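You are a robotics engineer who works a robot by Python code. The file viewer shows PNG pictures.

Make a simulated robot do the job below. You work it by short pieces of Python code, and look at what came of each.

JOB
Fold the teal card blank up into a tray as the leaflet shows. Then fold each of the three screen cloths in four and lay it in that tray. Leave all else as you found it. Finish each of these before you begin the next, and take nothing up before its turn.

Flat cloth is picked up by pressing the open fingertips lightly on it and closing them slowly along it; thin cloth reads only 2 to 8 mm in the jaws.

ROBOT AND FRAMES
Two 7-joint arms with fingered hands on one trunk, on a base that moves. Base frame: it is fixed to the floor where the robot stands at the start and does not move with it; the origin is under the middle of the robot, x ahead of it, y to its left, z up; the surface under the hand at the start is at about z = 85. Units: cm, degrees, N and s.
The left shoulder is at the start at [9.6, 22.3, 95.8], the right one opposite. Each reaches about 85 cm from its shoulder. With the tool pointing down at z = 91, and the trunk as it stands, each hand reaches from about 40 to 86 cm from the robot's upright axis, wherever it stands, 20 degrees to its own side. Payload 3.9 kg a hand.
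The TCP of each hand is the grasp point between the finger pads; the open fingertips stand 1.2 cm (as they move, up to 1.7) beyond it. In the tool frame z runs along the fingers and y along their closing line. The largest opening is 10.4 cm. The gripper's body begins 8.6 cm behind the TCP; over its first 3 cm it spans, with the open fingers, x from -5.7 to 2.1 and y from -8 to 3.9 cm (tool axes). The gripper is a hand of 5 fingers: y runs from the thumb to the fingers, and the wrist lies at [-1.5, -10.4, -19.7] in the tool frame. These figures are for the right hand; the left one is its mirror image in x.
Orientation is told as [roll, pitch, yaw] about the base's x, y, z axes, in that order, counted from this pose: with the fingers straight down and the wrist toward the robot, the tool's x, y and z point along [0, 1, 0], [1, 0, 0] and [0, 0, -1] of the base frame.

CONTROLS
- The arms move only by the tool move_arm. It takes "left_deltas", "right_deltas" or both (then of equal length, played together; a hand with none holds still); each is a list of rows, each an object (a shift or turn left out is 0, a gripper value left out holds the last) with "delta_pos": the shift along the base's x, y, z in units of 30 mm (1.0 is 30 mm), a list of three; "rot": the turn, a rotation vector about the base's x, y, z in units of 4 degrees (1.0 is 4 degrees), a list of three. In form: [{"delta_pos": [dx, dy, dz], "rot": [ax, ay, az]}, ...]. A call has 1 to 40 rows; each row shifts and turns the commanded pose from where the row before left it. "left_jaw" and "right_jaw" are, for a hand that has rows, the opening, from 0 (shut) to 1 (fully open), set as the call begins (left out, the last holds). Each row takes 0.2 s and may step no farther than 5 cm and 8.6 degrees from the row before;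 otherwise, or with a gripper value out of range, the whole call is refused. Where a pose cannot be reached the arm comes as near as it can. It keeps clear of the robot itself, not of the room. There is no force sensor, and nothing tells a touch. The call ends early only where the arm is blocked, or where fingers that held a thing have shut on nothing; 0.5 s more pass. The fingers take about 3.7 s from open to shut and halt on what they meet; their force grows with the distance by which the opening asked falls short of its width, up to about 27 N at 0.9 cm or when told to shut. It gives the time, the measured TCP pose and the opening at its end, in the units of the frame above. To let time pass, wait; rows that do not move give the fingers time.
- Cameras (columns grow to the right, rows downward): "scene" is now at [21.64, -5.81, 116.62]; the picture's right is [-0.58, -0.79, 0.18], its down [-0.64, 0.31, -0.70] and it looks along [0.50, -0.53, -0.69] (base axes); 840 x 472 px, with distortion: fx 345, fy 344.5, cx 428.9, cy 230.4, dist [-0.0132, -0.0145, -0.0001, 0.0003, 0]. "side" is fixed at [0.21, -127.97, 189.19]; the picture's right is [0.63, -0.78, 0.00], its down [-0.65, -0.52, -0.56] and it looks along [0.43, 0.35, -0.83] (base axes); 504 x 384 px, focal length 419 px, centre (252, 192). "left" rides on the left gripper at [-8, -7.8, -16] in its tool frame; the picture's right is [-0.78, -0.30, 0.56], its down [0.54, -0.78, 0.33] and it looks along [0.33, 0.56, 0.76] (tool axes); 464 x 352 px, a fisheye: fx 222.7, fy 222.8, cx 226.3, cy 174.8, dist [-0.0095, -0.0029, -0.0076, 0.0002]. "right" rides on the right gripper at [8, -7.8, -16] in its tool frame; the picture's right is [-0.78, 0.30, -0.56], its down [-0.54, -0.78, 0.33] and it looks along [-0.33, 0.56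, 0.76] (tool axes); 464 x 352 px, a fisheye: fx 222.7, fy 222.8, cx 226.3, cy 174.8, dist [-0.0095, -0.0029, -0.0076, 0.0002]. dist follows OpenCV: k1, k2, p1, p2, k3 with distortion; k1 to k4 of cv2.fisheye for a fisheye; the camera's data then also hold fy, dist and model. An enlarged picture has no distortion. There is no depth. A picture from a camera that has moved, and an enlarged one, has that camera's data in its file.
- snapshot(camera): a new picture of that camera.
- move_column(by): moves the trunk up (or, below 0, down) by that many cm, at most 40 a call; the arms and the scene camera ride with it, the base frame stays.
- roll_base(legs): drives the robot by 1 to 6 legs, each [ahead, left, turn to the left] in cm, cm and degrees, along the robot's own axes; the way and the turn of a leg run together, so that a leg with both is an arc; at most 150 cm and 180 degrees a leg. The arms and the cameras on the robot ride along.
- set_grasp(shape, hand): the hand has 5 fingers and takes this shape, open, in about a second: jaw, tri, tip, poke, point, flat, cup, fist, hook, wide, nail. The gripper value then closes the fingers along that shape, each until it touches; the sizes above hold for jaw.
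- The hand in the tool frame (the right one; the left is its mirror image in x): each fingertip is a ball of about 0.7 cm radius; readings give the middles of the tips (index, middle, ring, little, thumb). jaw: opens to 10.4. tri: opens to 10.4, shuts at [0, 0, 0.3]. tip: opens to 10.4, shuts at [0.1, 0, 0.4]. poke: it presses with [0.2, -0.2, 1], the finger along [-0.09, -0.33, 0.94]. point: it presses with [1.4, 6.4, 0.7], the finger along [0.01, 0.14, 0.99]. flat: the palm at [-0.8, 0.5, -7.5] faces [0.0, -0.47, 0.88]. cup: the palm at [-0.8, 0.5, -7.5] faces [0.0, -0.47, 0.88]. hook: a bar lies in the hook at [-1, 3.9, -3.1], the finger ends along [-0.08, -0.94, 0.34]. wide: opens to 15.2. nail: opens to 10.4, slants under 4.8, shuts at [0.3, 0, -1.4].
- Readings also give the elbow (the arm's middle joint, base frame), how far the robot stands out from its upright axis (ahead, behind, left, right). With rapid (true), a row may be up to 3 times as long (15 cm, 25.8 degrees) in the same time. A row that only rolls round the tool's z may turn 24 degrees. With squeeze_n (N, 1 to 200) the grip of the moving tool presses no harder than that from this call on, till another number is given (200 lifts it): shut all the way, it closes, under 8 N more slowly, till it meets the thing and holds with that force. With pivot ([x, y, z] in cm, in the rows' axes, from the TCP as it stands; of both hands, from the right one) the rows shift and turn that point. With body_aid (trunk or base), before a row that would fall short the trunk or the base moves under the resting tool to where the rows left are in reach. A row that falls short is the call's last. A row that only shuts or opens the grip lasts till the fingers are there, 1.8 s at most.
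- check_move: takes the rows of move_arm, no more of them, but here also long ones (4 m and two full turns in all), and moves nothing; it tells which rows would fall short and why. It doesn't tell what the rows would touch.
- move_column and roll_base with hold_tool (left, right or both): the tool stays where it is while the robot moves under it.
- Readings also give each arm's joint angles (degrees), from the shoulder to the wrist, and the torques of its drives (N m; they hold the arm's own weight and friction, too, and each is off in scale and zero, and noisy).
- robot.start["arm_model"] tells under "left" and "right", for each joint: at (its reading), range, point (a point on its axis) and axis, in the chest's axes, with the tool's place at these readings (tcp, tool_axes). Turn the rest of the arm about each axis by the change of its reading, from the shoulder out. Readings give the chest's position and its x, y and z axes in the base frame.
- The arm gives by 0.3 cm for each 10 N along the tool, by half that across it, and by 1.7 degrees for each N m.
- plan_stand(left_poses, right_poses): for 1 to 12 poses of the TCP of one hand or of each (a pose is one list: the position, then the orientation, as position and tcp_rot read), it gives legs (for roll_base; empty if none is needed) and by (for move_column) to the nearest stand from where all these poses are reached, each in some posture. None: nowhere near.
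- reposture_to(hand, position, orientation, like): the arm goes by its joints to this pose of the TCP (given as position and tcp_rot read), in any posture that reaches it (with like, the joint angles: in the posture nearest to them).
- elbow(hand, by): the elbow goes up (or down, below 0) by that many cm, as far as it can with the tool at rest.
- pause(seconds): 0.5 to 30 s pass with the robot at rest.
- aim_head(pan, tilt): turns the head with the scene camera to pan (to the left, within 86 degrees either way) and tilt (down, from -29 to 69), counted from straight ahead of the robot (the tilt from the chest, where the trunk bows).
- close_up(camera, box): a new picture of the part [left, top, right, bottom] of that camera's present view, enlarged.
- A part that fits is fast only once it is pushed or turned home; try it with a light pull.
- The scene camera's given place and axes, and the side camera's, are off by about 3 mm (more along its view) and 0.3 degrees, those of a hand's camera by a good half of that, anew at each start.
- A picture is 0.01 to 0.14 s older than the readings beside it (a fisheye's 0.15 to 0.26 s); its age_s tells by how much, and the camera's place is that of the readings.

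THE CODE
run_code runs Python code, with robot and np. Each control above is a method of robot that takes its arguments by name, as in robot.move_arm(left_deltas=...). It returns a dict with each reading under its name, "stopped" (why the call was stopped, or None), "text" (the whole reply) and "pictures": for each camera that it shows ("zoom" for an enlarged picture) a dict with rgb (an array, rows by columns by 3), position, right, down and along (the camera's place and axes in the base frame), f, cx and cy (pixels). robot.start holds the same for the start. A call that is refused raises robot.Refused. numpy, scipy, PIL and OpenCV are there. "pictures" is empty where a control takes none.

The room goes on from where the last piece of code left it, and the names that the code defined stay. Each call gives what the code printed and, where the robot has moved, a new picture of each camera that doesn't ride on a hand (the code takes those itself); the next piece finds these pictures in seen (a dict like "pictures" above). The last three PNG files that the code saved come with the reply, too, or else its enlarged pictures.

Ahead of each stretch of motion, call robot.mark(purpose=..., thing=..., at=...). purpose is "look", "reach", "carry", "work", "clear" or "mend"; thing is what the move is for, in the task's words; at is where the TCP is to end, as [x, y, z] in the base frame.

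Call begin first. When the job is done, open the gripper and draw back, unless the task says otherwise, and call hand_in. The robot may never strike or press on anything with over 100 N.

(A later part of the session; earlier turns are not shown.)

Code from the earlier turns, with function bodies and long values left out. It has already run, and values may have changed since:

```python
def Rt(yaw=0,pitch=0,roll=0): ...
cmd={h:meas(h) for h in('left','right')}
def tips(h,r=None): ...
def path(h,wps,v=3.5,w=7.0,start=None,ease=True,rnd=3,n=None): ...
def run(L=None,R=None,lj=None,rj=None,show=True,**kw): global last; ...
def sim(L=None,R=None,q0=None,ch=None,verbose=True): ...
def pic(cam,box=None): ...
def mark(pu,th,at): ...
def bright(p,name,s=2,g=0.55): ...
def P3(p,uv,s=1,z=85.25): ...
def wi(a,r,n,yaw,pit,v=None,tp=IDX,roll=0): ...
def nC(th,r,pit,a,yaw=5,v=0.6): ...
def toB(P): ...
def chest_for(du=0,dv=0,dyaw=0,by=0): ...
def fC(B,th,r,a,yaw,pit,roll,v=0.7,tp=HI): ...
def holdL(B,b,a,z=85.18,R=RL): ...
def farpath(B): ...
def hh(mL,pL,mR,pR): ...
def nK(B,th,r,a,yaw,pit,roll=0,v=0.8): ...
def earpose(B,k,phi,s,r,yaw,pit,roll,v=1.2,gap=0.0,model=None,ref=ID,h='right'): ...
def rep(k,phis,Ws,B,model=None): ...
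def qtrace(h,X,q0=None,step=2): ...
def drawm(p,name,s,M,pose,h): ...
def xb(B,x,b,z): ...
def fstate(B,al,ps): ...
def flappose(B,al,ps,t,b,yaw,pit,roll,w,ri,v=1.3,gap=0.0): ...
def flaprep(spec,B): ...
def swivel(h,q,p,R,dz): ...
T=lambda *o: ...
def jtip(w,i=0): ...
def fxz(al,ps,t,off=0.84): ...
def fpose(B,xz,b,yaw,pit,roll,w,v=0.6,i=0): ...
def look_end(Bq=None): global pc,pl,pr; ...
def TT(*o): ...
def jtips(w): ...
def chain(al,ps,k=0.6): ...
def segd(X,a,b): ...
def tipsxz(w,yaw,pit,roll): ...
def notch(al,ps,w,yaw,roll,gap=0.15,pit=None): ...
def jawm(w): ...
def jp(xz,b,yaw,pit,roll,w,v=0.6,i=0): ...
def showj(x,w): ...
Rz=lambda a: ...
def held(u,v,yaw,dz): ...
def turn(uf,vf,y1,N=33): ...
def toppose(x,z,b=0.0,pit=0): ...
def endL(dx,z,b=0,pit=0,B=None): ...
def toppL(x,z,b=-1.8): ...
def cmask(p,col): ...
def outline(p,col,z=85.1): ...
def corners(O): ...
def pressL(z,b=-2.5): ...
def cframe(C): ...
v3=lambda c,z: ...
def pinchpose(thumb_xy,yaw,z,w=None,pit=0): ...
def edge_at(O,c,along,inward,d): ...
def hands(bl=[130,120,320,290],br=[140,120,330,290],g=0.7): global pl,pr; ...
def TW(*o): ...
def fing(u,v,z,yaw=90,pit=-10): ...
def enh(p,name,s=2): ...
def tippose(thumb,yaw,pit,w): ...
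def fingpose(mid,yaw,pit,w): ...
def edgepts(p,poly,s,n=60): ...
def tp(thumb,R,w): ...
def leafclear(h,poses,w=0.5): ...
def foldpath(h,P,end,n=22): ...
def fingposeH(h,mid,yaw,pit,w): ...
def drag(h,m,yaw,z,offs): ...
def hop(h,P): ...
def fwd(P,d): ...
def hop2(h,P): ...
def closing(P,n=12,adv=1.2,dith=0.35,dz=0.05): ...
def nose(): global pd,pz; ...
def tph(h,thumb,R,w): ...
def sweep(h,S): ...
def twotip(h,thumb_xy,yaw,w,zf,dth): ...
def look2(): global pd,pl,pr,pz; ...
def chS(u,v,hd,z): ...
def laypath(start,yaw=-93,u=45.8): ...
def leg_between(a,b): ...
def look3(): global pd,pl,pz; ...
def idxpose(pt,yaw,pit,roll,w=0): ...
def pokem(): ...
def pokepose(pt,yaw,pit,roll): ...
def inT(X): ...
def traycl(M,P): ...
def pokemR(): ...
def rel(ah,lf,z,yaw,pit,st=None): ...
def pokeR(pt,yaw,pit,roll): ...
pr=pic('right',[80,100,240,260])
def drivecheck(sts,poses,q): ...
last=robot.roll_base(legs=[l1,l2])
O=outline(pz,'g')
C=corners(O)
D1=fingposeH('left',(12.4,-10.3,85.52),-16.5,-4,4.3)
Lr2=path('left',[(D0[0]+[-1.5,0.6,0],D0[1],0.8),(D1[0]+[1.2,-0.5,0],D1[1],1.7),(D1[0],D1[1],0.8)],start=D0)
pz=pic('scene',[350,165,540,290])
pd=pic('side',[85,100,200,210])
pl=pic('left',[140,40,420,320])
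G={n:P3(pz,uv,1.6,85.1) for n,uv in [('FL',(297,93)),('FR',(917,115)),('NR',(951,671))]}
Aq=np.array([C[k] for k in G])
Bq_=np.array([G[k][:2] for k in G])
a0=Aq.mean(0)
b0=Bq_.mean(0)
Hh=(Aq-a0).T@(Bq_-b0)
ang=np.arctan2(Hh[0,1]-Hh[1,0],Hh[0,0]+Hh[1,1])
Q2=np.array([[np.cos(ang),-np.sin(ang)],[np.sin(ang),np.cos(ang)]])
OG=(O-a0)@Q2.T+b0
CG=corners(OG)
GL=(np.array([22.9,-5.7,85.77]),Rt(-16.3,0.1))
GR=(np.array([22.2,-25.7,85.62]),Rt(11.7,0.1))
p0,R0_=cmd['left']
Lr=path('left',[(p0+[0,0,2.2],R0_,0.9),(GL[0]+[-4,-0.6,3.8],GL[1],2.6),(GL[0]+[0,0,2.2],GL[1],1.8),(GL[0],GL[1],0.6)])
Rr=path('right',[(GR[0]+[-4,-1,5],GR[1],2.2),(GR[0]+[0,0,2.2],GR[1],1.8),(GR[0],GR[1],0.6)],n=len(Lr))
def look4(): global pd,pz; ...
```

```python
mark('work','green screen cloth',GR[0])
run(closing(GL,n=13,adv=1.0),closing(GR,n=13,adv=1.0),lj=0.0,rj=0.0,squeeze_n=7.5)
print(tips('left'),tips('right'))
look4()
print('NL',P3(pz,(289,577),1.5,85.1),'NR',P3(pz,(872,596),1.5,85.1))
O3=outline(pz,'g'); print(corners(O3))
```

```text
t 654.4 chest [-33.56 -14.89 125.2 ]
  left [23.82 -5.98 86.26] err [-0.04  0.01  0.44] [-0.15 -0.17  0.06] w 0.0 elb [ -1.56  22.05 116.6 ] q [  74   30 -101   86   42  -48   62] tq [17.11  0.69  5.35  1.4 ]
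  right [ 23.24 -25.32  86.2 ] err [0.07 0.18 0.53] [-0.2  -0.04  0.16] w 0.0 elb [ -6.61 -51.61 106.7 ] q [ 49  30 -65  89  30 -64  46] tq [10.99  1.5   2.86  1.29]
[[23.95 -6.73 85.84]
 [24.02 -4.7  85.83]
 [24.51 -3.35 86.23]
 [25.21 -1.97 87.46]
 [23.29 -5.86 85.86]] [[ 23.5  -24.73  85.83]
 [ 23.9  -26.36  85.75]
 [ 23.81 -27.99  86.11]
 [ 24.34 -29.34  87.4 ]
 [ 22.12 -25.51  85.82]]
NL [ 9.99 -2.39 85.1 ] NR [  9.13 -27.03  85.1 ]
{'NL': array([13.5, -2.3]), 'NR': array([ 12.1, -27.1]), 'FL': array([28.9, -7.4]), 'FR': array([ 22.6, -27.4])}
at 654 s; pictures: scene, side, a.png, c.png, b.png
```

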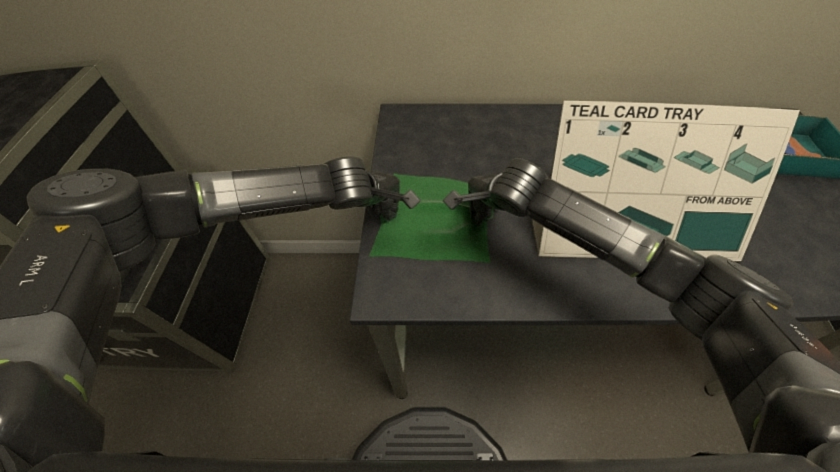

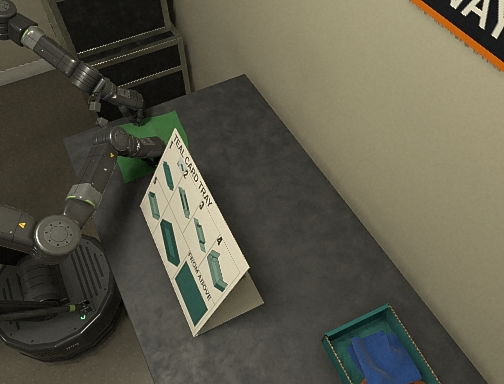

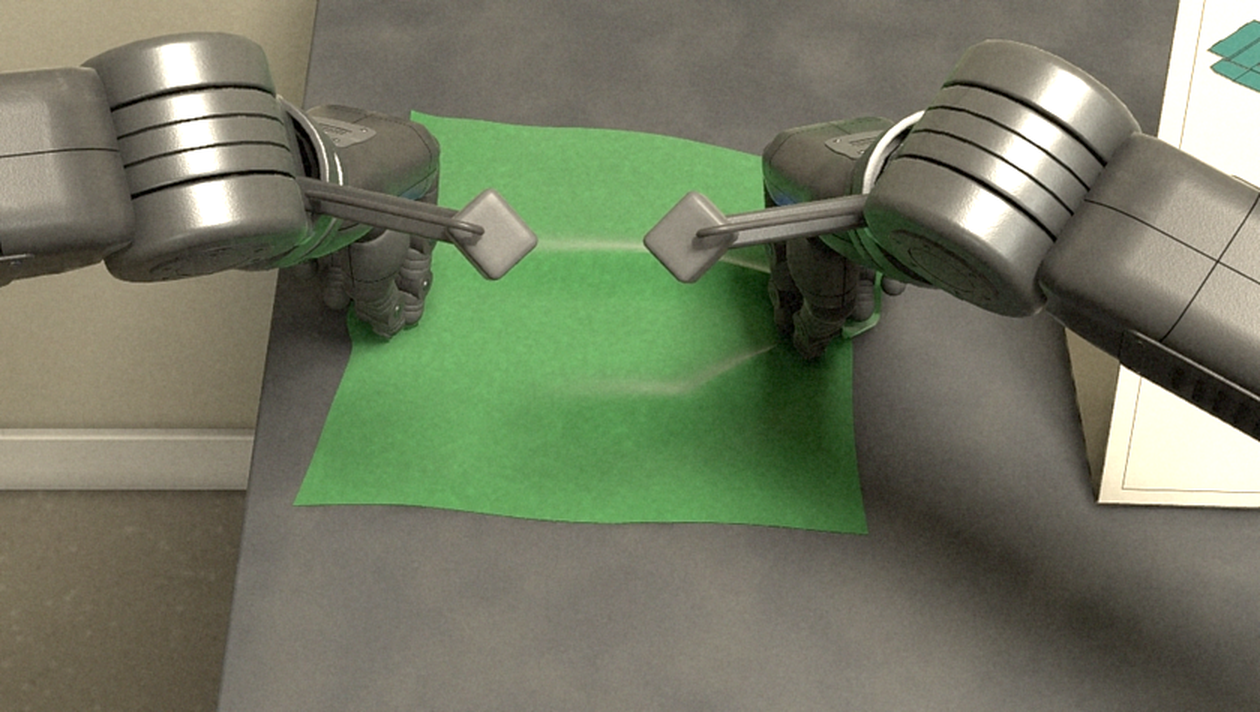

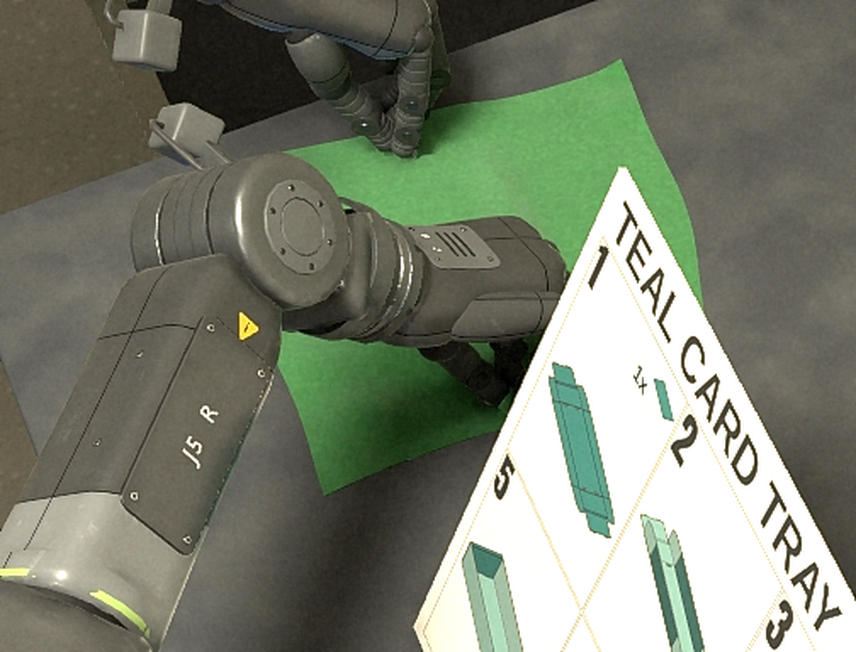

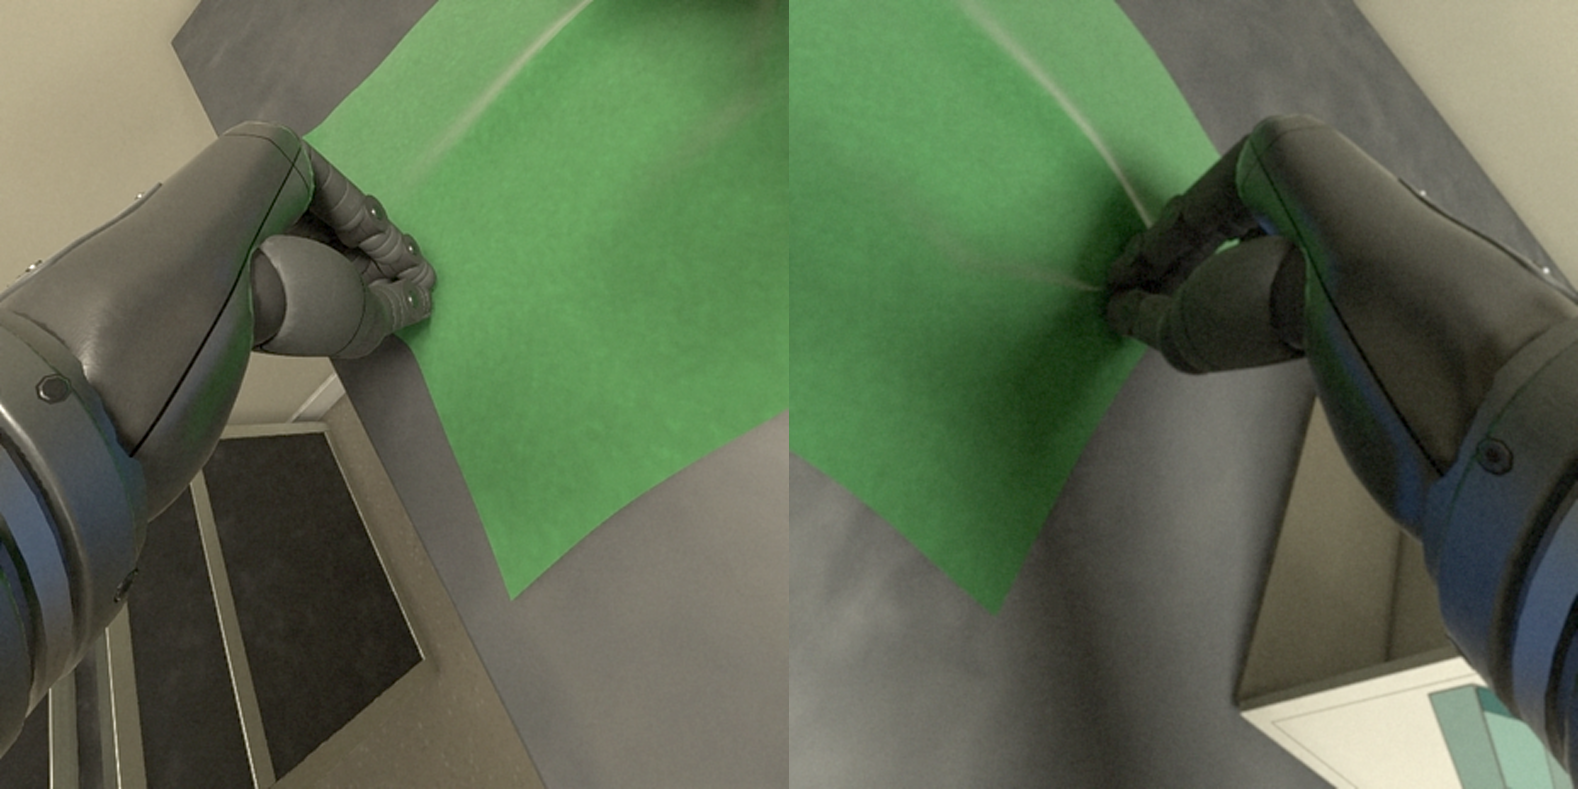

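```python
print('FL',TW((pz,(411,110),1.5),(pd,(622,60),1.7)),'NL',P3(pz,(295,505),1.5,85.1),P3(pl,(512,600),1.7,85.1))
print('left edge',[np.round(P3(pd,uv,1.7,85.1)[:2],1).tolist() for uv in [(290,150),(350,132),(450,108),(520,93),(580,80)]],[np.round(P3(pz,uv,1.5,85.1)[:2],1).tolist() for uv in [(325,425),(350,350)]])
print('NR',P3(pz,(868,533),1.5,85.1),'FR?',P3(pr,(1220-789,157),1.7,85.1))
print(last['left_fingertips'],last['right_fingertips'])
p=pic('scene',[440,185,510,245]); bright(p,'a.png',1.6,0.6)
```

```text
FL (array([37.53, -5.85, 85.55]), array([0., 0.])) NL [13.58 -2.26 85.1 ] [13.73 -2.14 85.1 ]
left edge [[18.3, -3.1], [21.8, -3.4], [27.5, -4.3], [31.4, -5.1], [34.9, -5.7]] [[17.8, -3.2], [22.1, -3.9]]
NR [ 12.21 -27.17  85.1 ] FR? [ 34.06 -25.81  85.1 ]
[[-0.69, 0.33, 0.42], [1.28, -0.17, 0.43], [2.71, -0.07, 0.03], [4.23, 0.21, -1.21], [-0.04, -0.54, 0.4]] [[0.52, 0.37, 0.37], [-1.15, 0.43, 0.45], [-2.73, 0.0, 0.1], [-4.16, 0.24, -1.19], [0.05, -1.14, 0.38]]
at 654 s; pictures: a.png
```

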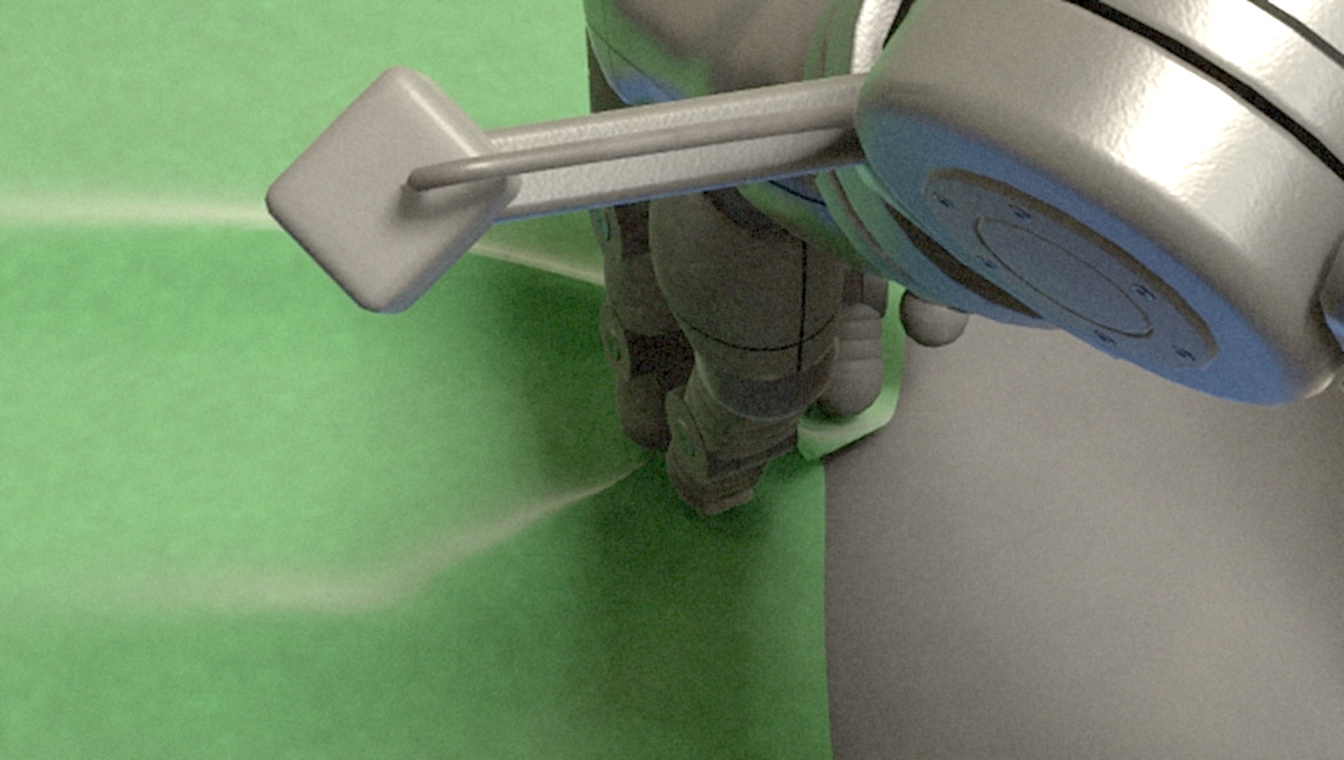

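```python
p1=pic('right',[170,170,270,270]); bright(p1,'a.png',2.2,0.45)
p2=pic('left',[230,20,400,190]); bright(p2,'b.png',2.2,0.6)
p3=pic('side',[130,150,165,185]); bright(p3,'c.png',1.8,0.5)
```

```text
at 654 s; pictures: a.png, b.png, c.png
```

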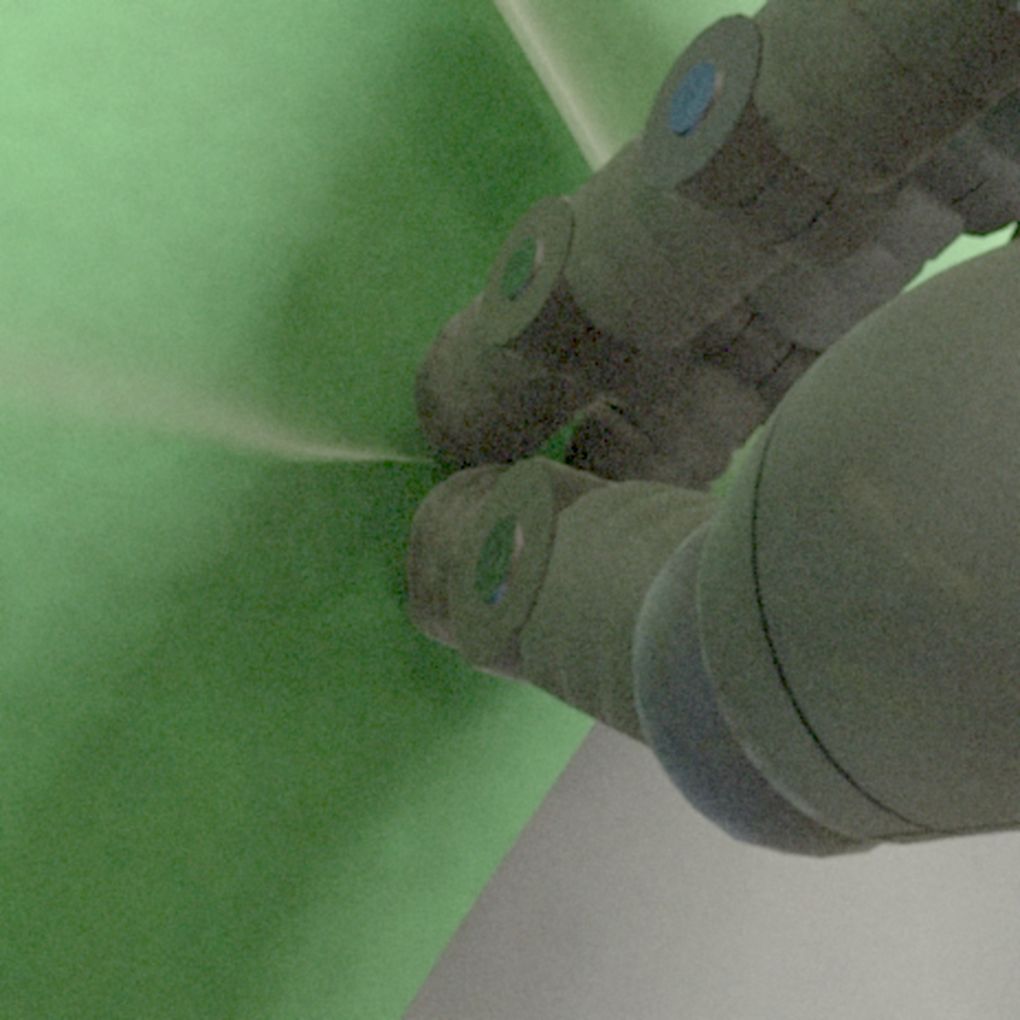

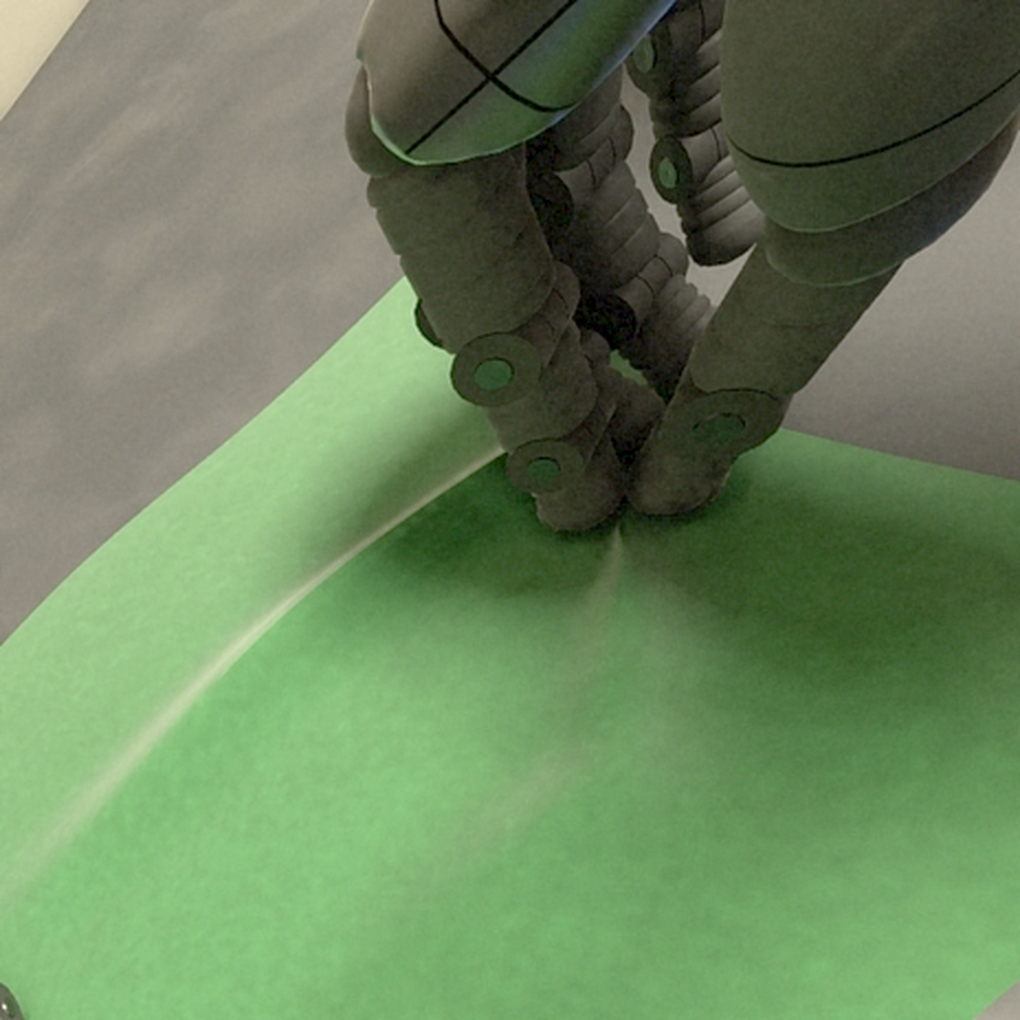

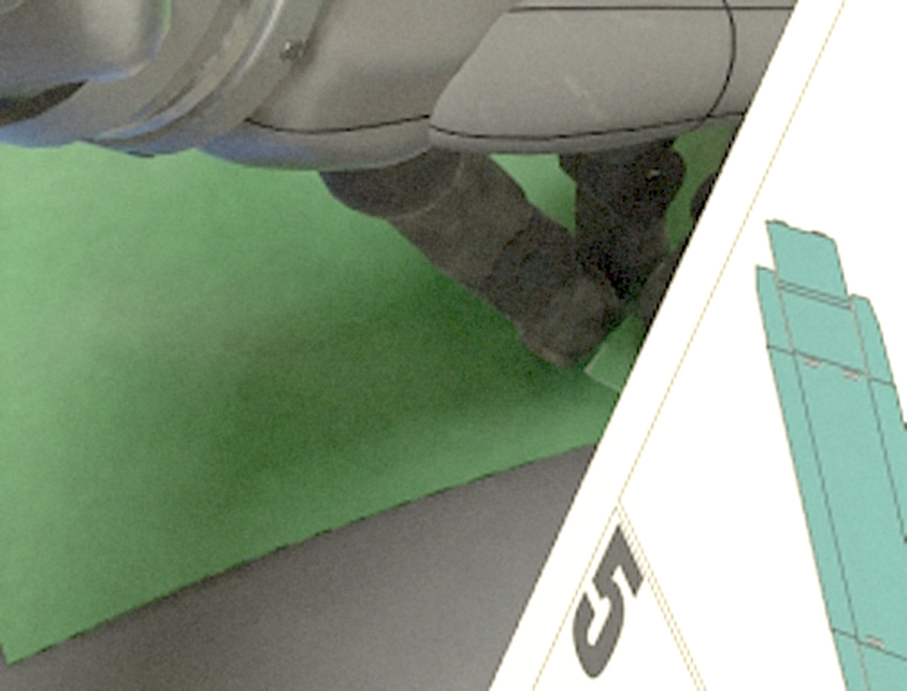

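```python
mark('mend','green screen cloth',GR[0])
up=lambda h,dz,du=0,v=0.6:path(h,[(cmd[h][0]+[du,0,dz],cmd[h][1],v)],rnd=2)
run(up('left',1.6),up('right',1.6,-0.3),show=False)
run(up('left',1.4,0.5,0.25),up('right',1.4,-0.7,0.27),lj=5.5/10.4,rj=5.5/10.4)
print(last['left_fingertips'],last['right_fingertips'])
look4()
```

```text
t 658.6 chest [-33.25 -14.9  125.2 ]
  left [24.44 -5.88 88.78] err [ 0.08  0.1  -0.04] [-0.   -0.    0.06] w 5.51 elb [ -1.4   22.44 117.9 ] q [  76   30 -100   88   45  -50   60] tq [21.65  0.33  8.83  2.27]
  right [ 22.19 -25.44  88.65] err [ 0.01  0.06 -0.02] [-0.31  0.03  0.16] w 5.41 elb [ -6.72 -52.64 107.3 ] q [ 50  32 -64  95  30 -68  47] tq [15.06  1.81  5.7   3.54]
[[-0.61, 3.52, 0.41], [1.18, 3.57, 0.52], [2.81, 3.57, 0.07], [4.26, 3.72, -1.27], [-0.05, -3.47, 0.29]] [[0.58, 3.47, 0.4], [-1.06, 3.41, 0.38], [-2.75, 3.52, 0.08], [-4.29, 3.74, -1.25], [0.0, -3.67, 0.23]]
at 659 s; pictures: scene, side, a.png, c.png, b.png
```

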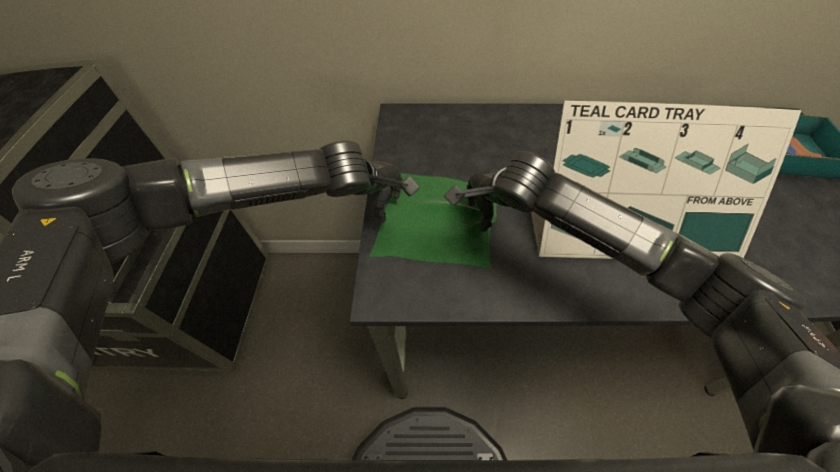

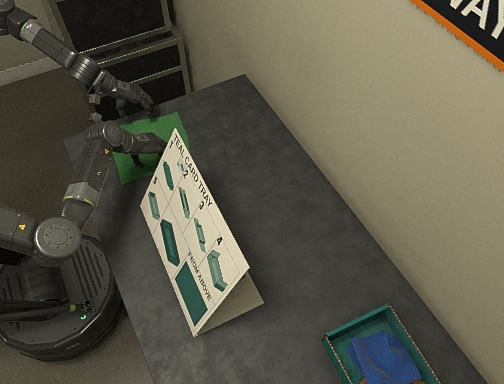

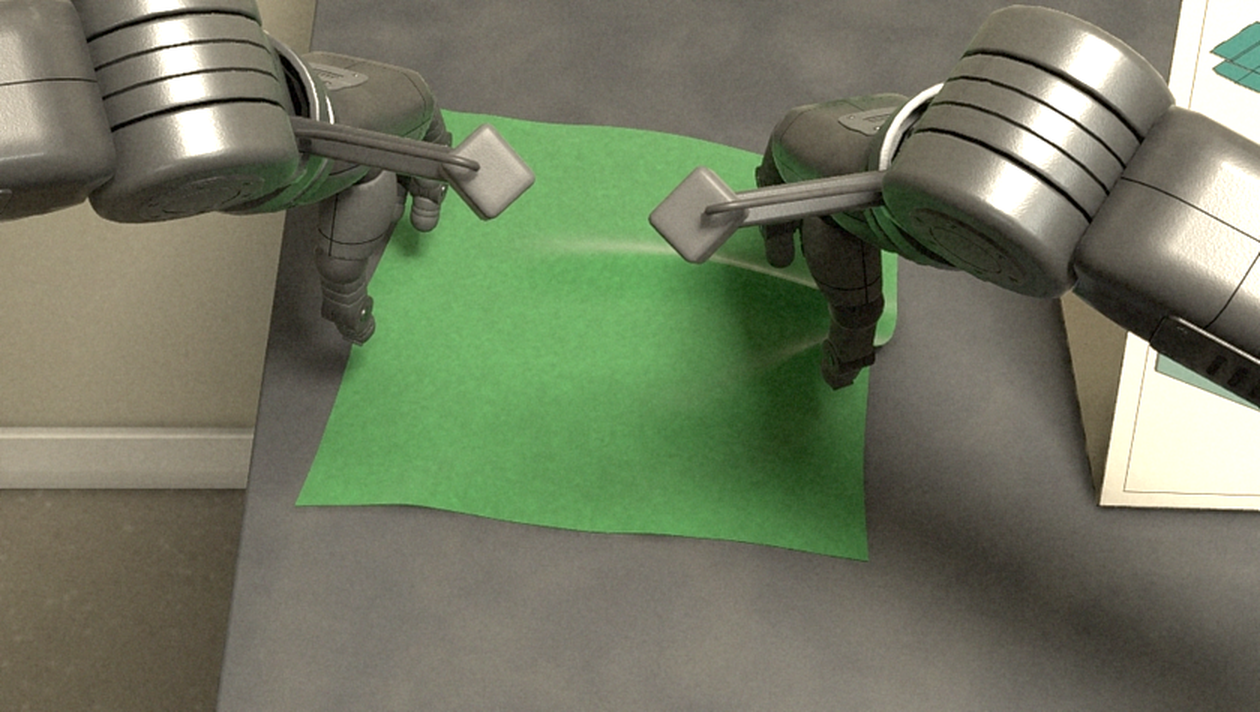

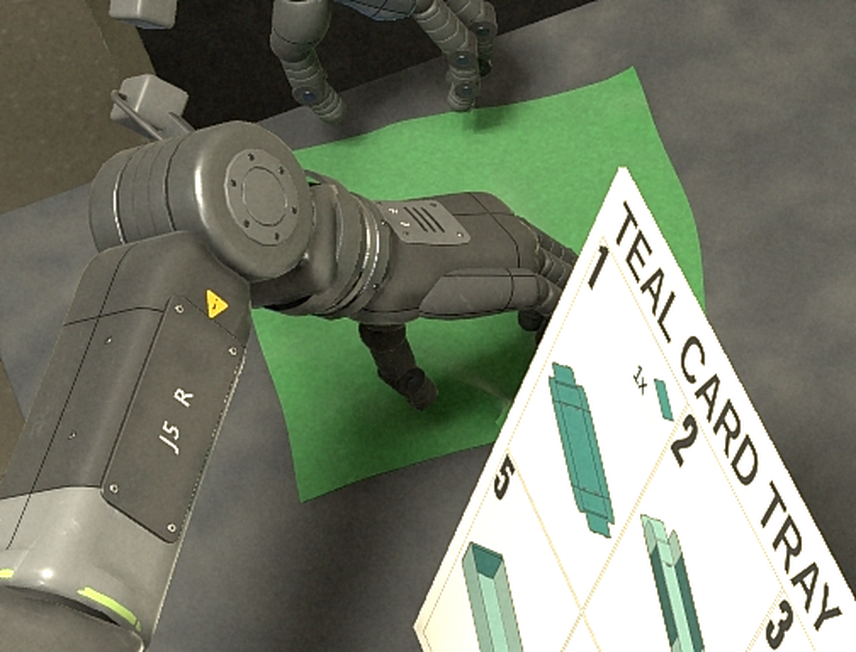

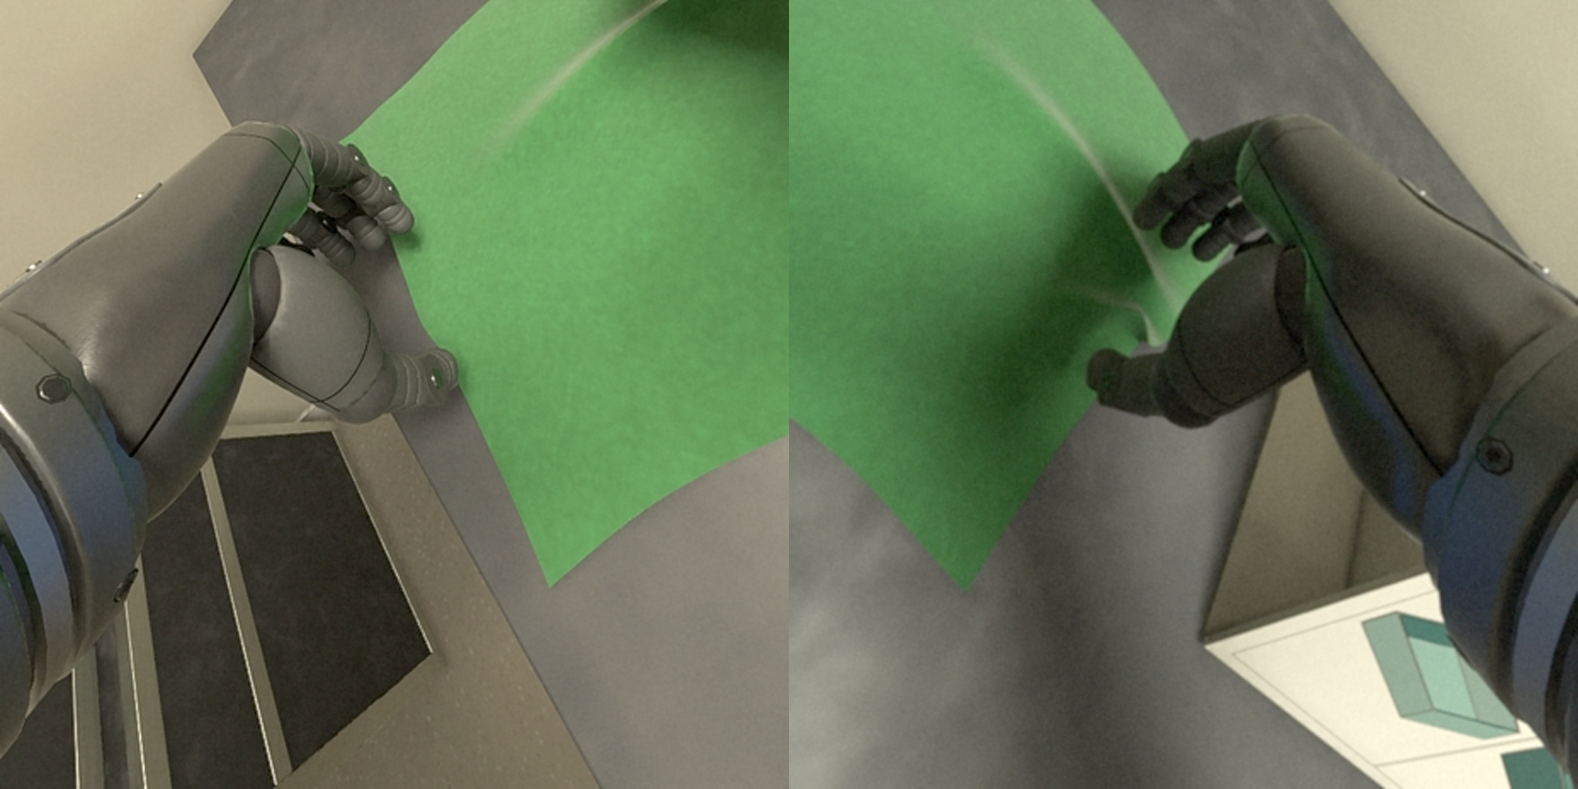

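```python
NL=P3(pz,(296,505),1.5,85.1); NR=P3(pz,(868,561),1.5,85.1); FL=P3(pd,(633,67),1.7,85.55); print(NL,NR,FL)
print('near',[np.round(P3(pz,uv,1.5,85.1)[:2],1).tolist() for uv in [(360,504),(550,527),(750,543),(810,552)]])
print('far',[np.round(P3(pz,uv,1.5,85.1)[:2],1).tolist() for uv in [(450,111),(550,124),(650,130),(760,154)]],[np.round(P3(pr,(a-789,b_),1.7,85.1)[:2],1).tolist() for a,b_ in [(1092,0),(1150,75),(1188,138)]])
print('left',[np.round(P3(pd,uv,1.7,85.1)[:2],1).tolist() for uv in [(300,150),(355,137),(450,112),(520,100),(590,85)]])
print('right',[np.round(P3(pz,uv,1.5,85.1)[:2],1).tolist() for uv in [(864,480),(869,380),(897,270)]])
print('ridge',[TW((pz,a,1.5),(pr,(b_[0]-789,b_[1]),1.7)) for a,b_ in [((790,277),(1140,235)),((760,265),(1122,200))]])
p2=pic('left',[200,0,400,200]); bright(p2,'b.png',2.2,0.6)
```

```text
[13.71 -2.34 85.1 ] [ 10.96 -27.02  85.1 ] [37.88 -6.67 85.55]
near [[13.8, -5.1], [12.6, -13.4], [11.8, -22.0], [11.4, -24.6]]
far [[37.9, -7.9], [37.0, -13.1], [36.6, -18.3], [34.8, -23.9]] [[37.1, -14.0], [36.3, -19.8], [34.8, -24.4]]
left [[18.8, -3.4], [21.9, -3.9], [27.3, -4.6], [31.2, -5.6], [35.2, -6.4]]
right [[15.1, -27.3], [20.5, -28.0], [27.1, -30.1]]
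ridge [(array([ 25.24, -24.6 ,  86.94]), array([0.09, 0.09])), (array([ 28.38, -23.59,  83.92]), array([0.03, 0.03]))]
at 659 s; pictures: b.png
```

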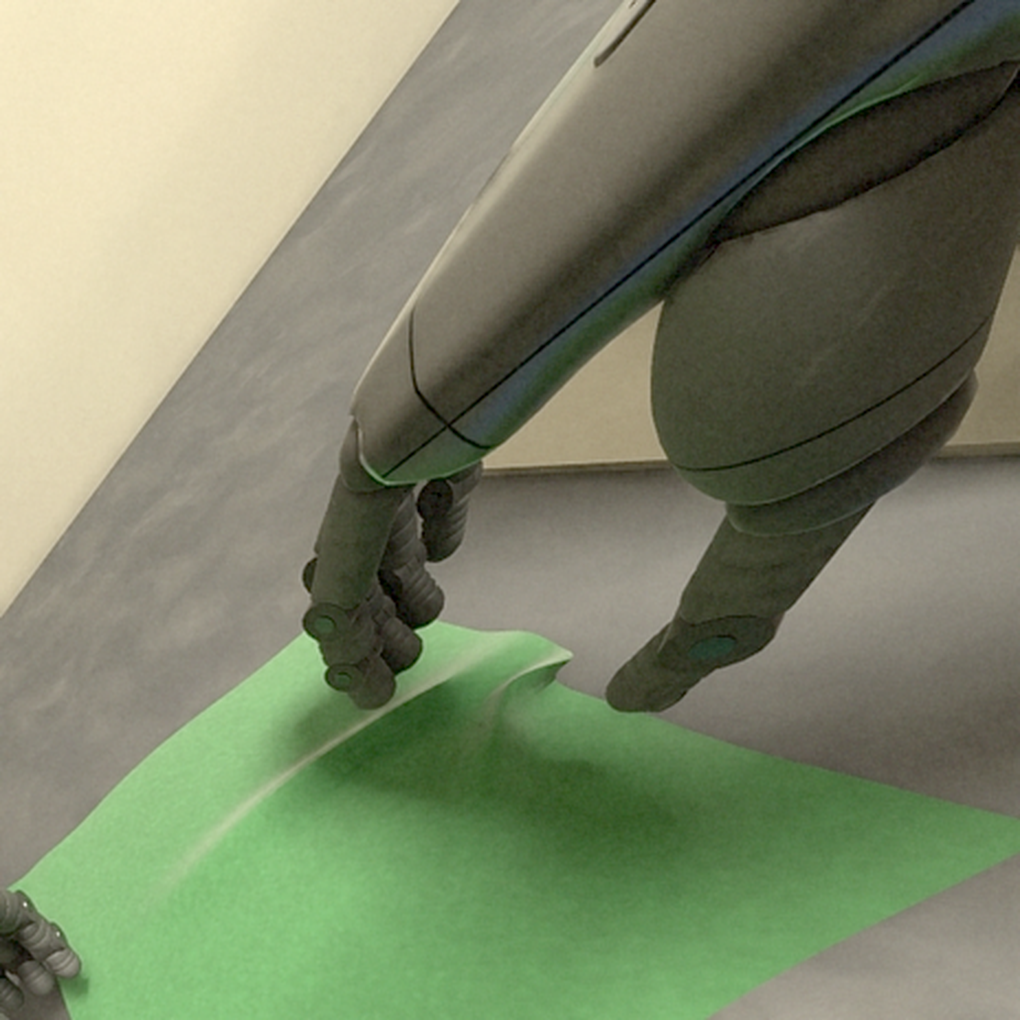

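```python
GL=(np.array([25.6,-6.6,85.72]),Rt(-19.7,0.0)); GR=(np.array([22.9,-26.45,85.57]),Rt(4.3,-0.2))
Lr=path('left',[(GL[0]+[0,0,1.6],GL[1],0.8),(GL[0],GL[1],0.5)])
Rr=path('right',[(GR[0]+[0,0,1.6],GR[1],0.8),(GR[0],GR[1],0.5)],n=len(Lr))
sim(Lr,Rr); lc=leafclear('right',Rr,5.5); print(lc)
if lc[0]>2:
    mark('reach','green screen cloth',GR[0])
    run(Lr,Rr)
    def bal():
        for h in ('left','right'):
            T=tips(h); print(h,'z',T[[0,1,4],2],'delta',round(T[4,2]-T[:2,2].min(),2),'tool z',[t[2] for t in last[h+'_fingertips']],'y',[t[1] for t in last[h+'_fingertips']])
    bal()
```

```text
8 rows {'left -ikerr': (-0.0, 7, ''), 'left elbowbend': (80.7, 7, ''), 'left limit': (46.1, 7, 3), 'left leaflet': (23.1, 7, 'cam'), 'left wall': (39.5, 4, 'palm'), 'left table': (7.5, 7, 'palm'), 'right -ikerr': (-0.0, 7, ''), 'right elbowbend': (90.7, 7, ''), 'right limit': (46.1, 3, 6), 'right leaflet': (4.8, 5, 'palm'), 'right wall': (43.0, 3, 'palm'), 'right table': (7.4, 7, 'palm'), 'arms': (1.3, 3, ('cam', 'cam'))}
   left end q [  74   27 -101   81   46  -44   56] elbow [ -0.78  20.94 116.24]
   right end q [ 47  30 -64  91  25 -67  53] elbow [ -7.2  -51.62 105.91]
(4.4, 4, 'palm')
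t 660.7 chest [-33.52 -14.89 125.26]
  left [25.73 -6.54 86.2 ] err [0.13 0.06 0.48] [-0.04 -0.41 -0.24] w 5.51 elb [ -0.87  20.93 116.8 ] q [  74   27 -102   81   46  -43   55] tq [14.74  0.78  4.51  1.2 ]
  right [ 22.95 -26.33  86.11] err [0.05 0.12 0.54] [-0.09 -0.11 -0.04] w 5.49 elb [ -7.06 -51.59 106.  ] q [ 48  29 -64  91  25 -68  53] tq [10.16  1.56  2.53  1.75]
left z [85.79 85.83 85.9 ] delta 0.11 tool z [0.43, 0.4, 0.07, -1.27, 0.27] y [3.43, 3.37, 3.57, 3.72, -3.63]
right z [85.7  85.73 85.79] delta 0.08 tool z [0.4, 0.38, 0.08, -1.25, 0.33] y [3.47, 3.41, 3.52, 3.74, -3.61]
at 661 s; pictures: scene, side
```

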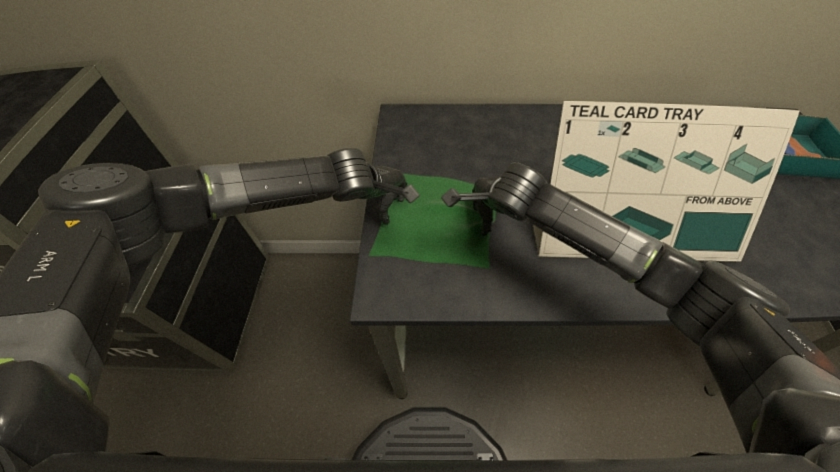

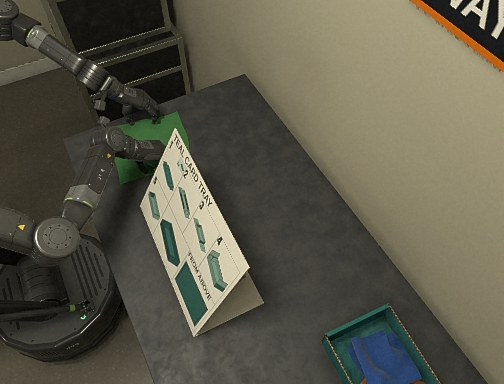

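```python
def closing2(P,yaw,p0,p1,n,adv,lat,dz=0.0,dith=0.25):
    out=[]; ey=Rt(yaw,0)[:,1]; ex=Rt(yaw,0)[:,0]
    for i in range(n):
        s=(i+1)/n
        out.append((P[0]+ey*adv*s+ex*lat*s+[0,0,dz*s],Rt(yaw,p0+(p1-p0)*s+(dith*np.sin(2*np.pi*(i+1)/5) if i<n-1 else 0))))
    return out
mark('work','green screen cloth',GR[0])
run(closing2(GL,-19.7,0,-0.5,5,0.15,-0.1),closing2(GR,4.3,-0.2,-0.8,5,0.15,0.1),lj=3.8/10.4,rj=3.8/10.4,squeeze_n=7.5)
bal(); look4()
```

```text
t 662.3 chest [-33.39 -14.9  125.25]
  left [26.08 -6.76 86.19] err [ 0.38 -0.02  0.47] [-0.31 -0.85 -0.34] w 3.25 elb [ -0.75  20.66 116.8 ] q [  75   27 -101   80   47  -43   55] tq [14.24  1.65  4.09  2.46]
  right [ 23.23 -26.21  86.04] err [0.19 0.13 0.47] [ 0.05 -0.7  -0.14] w 3.26 elb [ -6.95 -51.32 106.  ] q [ 48  29 -64  90  25 -68  53] tq [9.66 2.35 2.35 1.92]
left z [85.75 85.93 85.96] delta 0.21 tool z [0.46, 0.28, 0.07, -1.21, 0.22] y [2.17, 2.21, 1.97, 2.18, -1.91]
right z [85.77 85.81 85.86] delta 0.1 tool z [0.27, 0.23, 0.07, -1.25, 0.18] y [2.05, 2.1, 1.94, 2.12, -1.85]
at 663 s; pictures: scene, side, a.png, c.png, b.png
```

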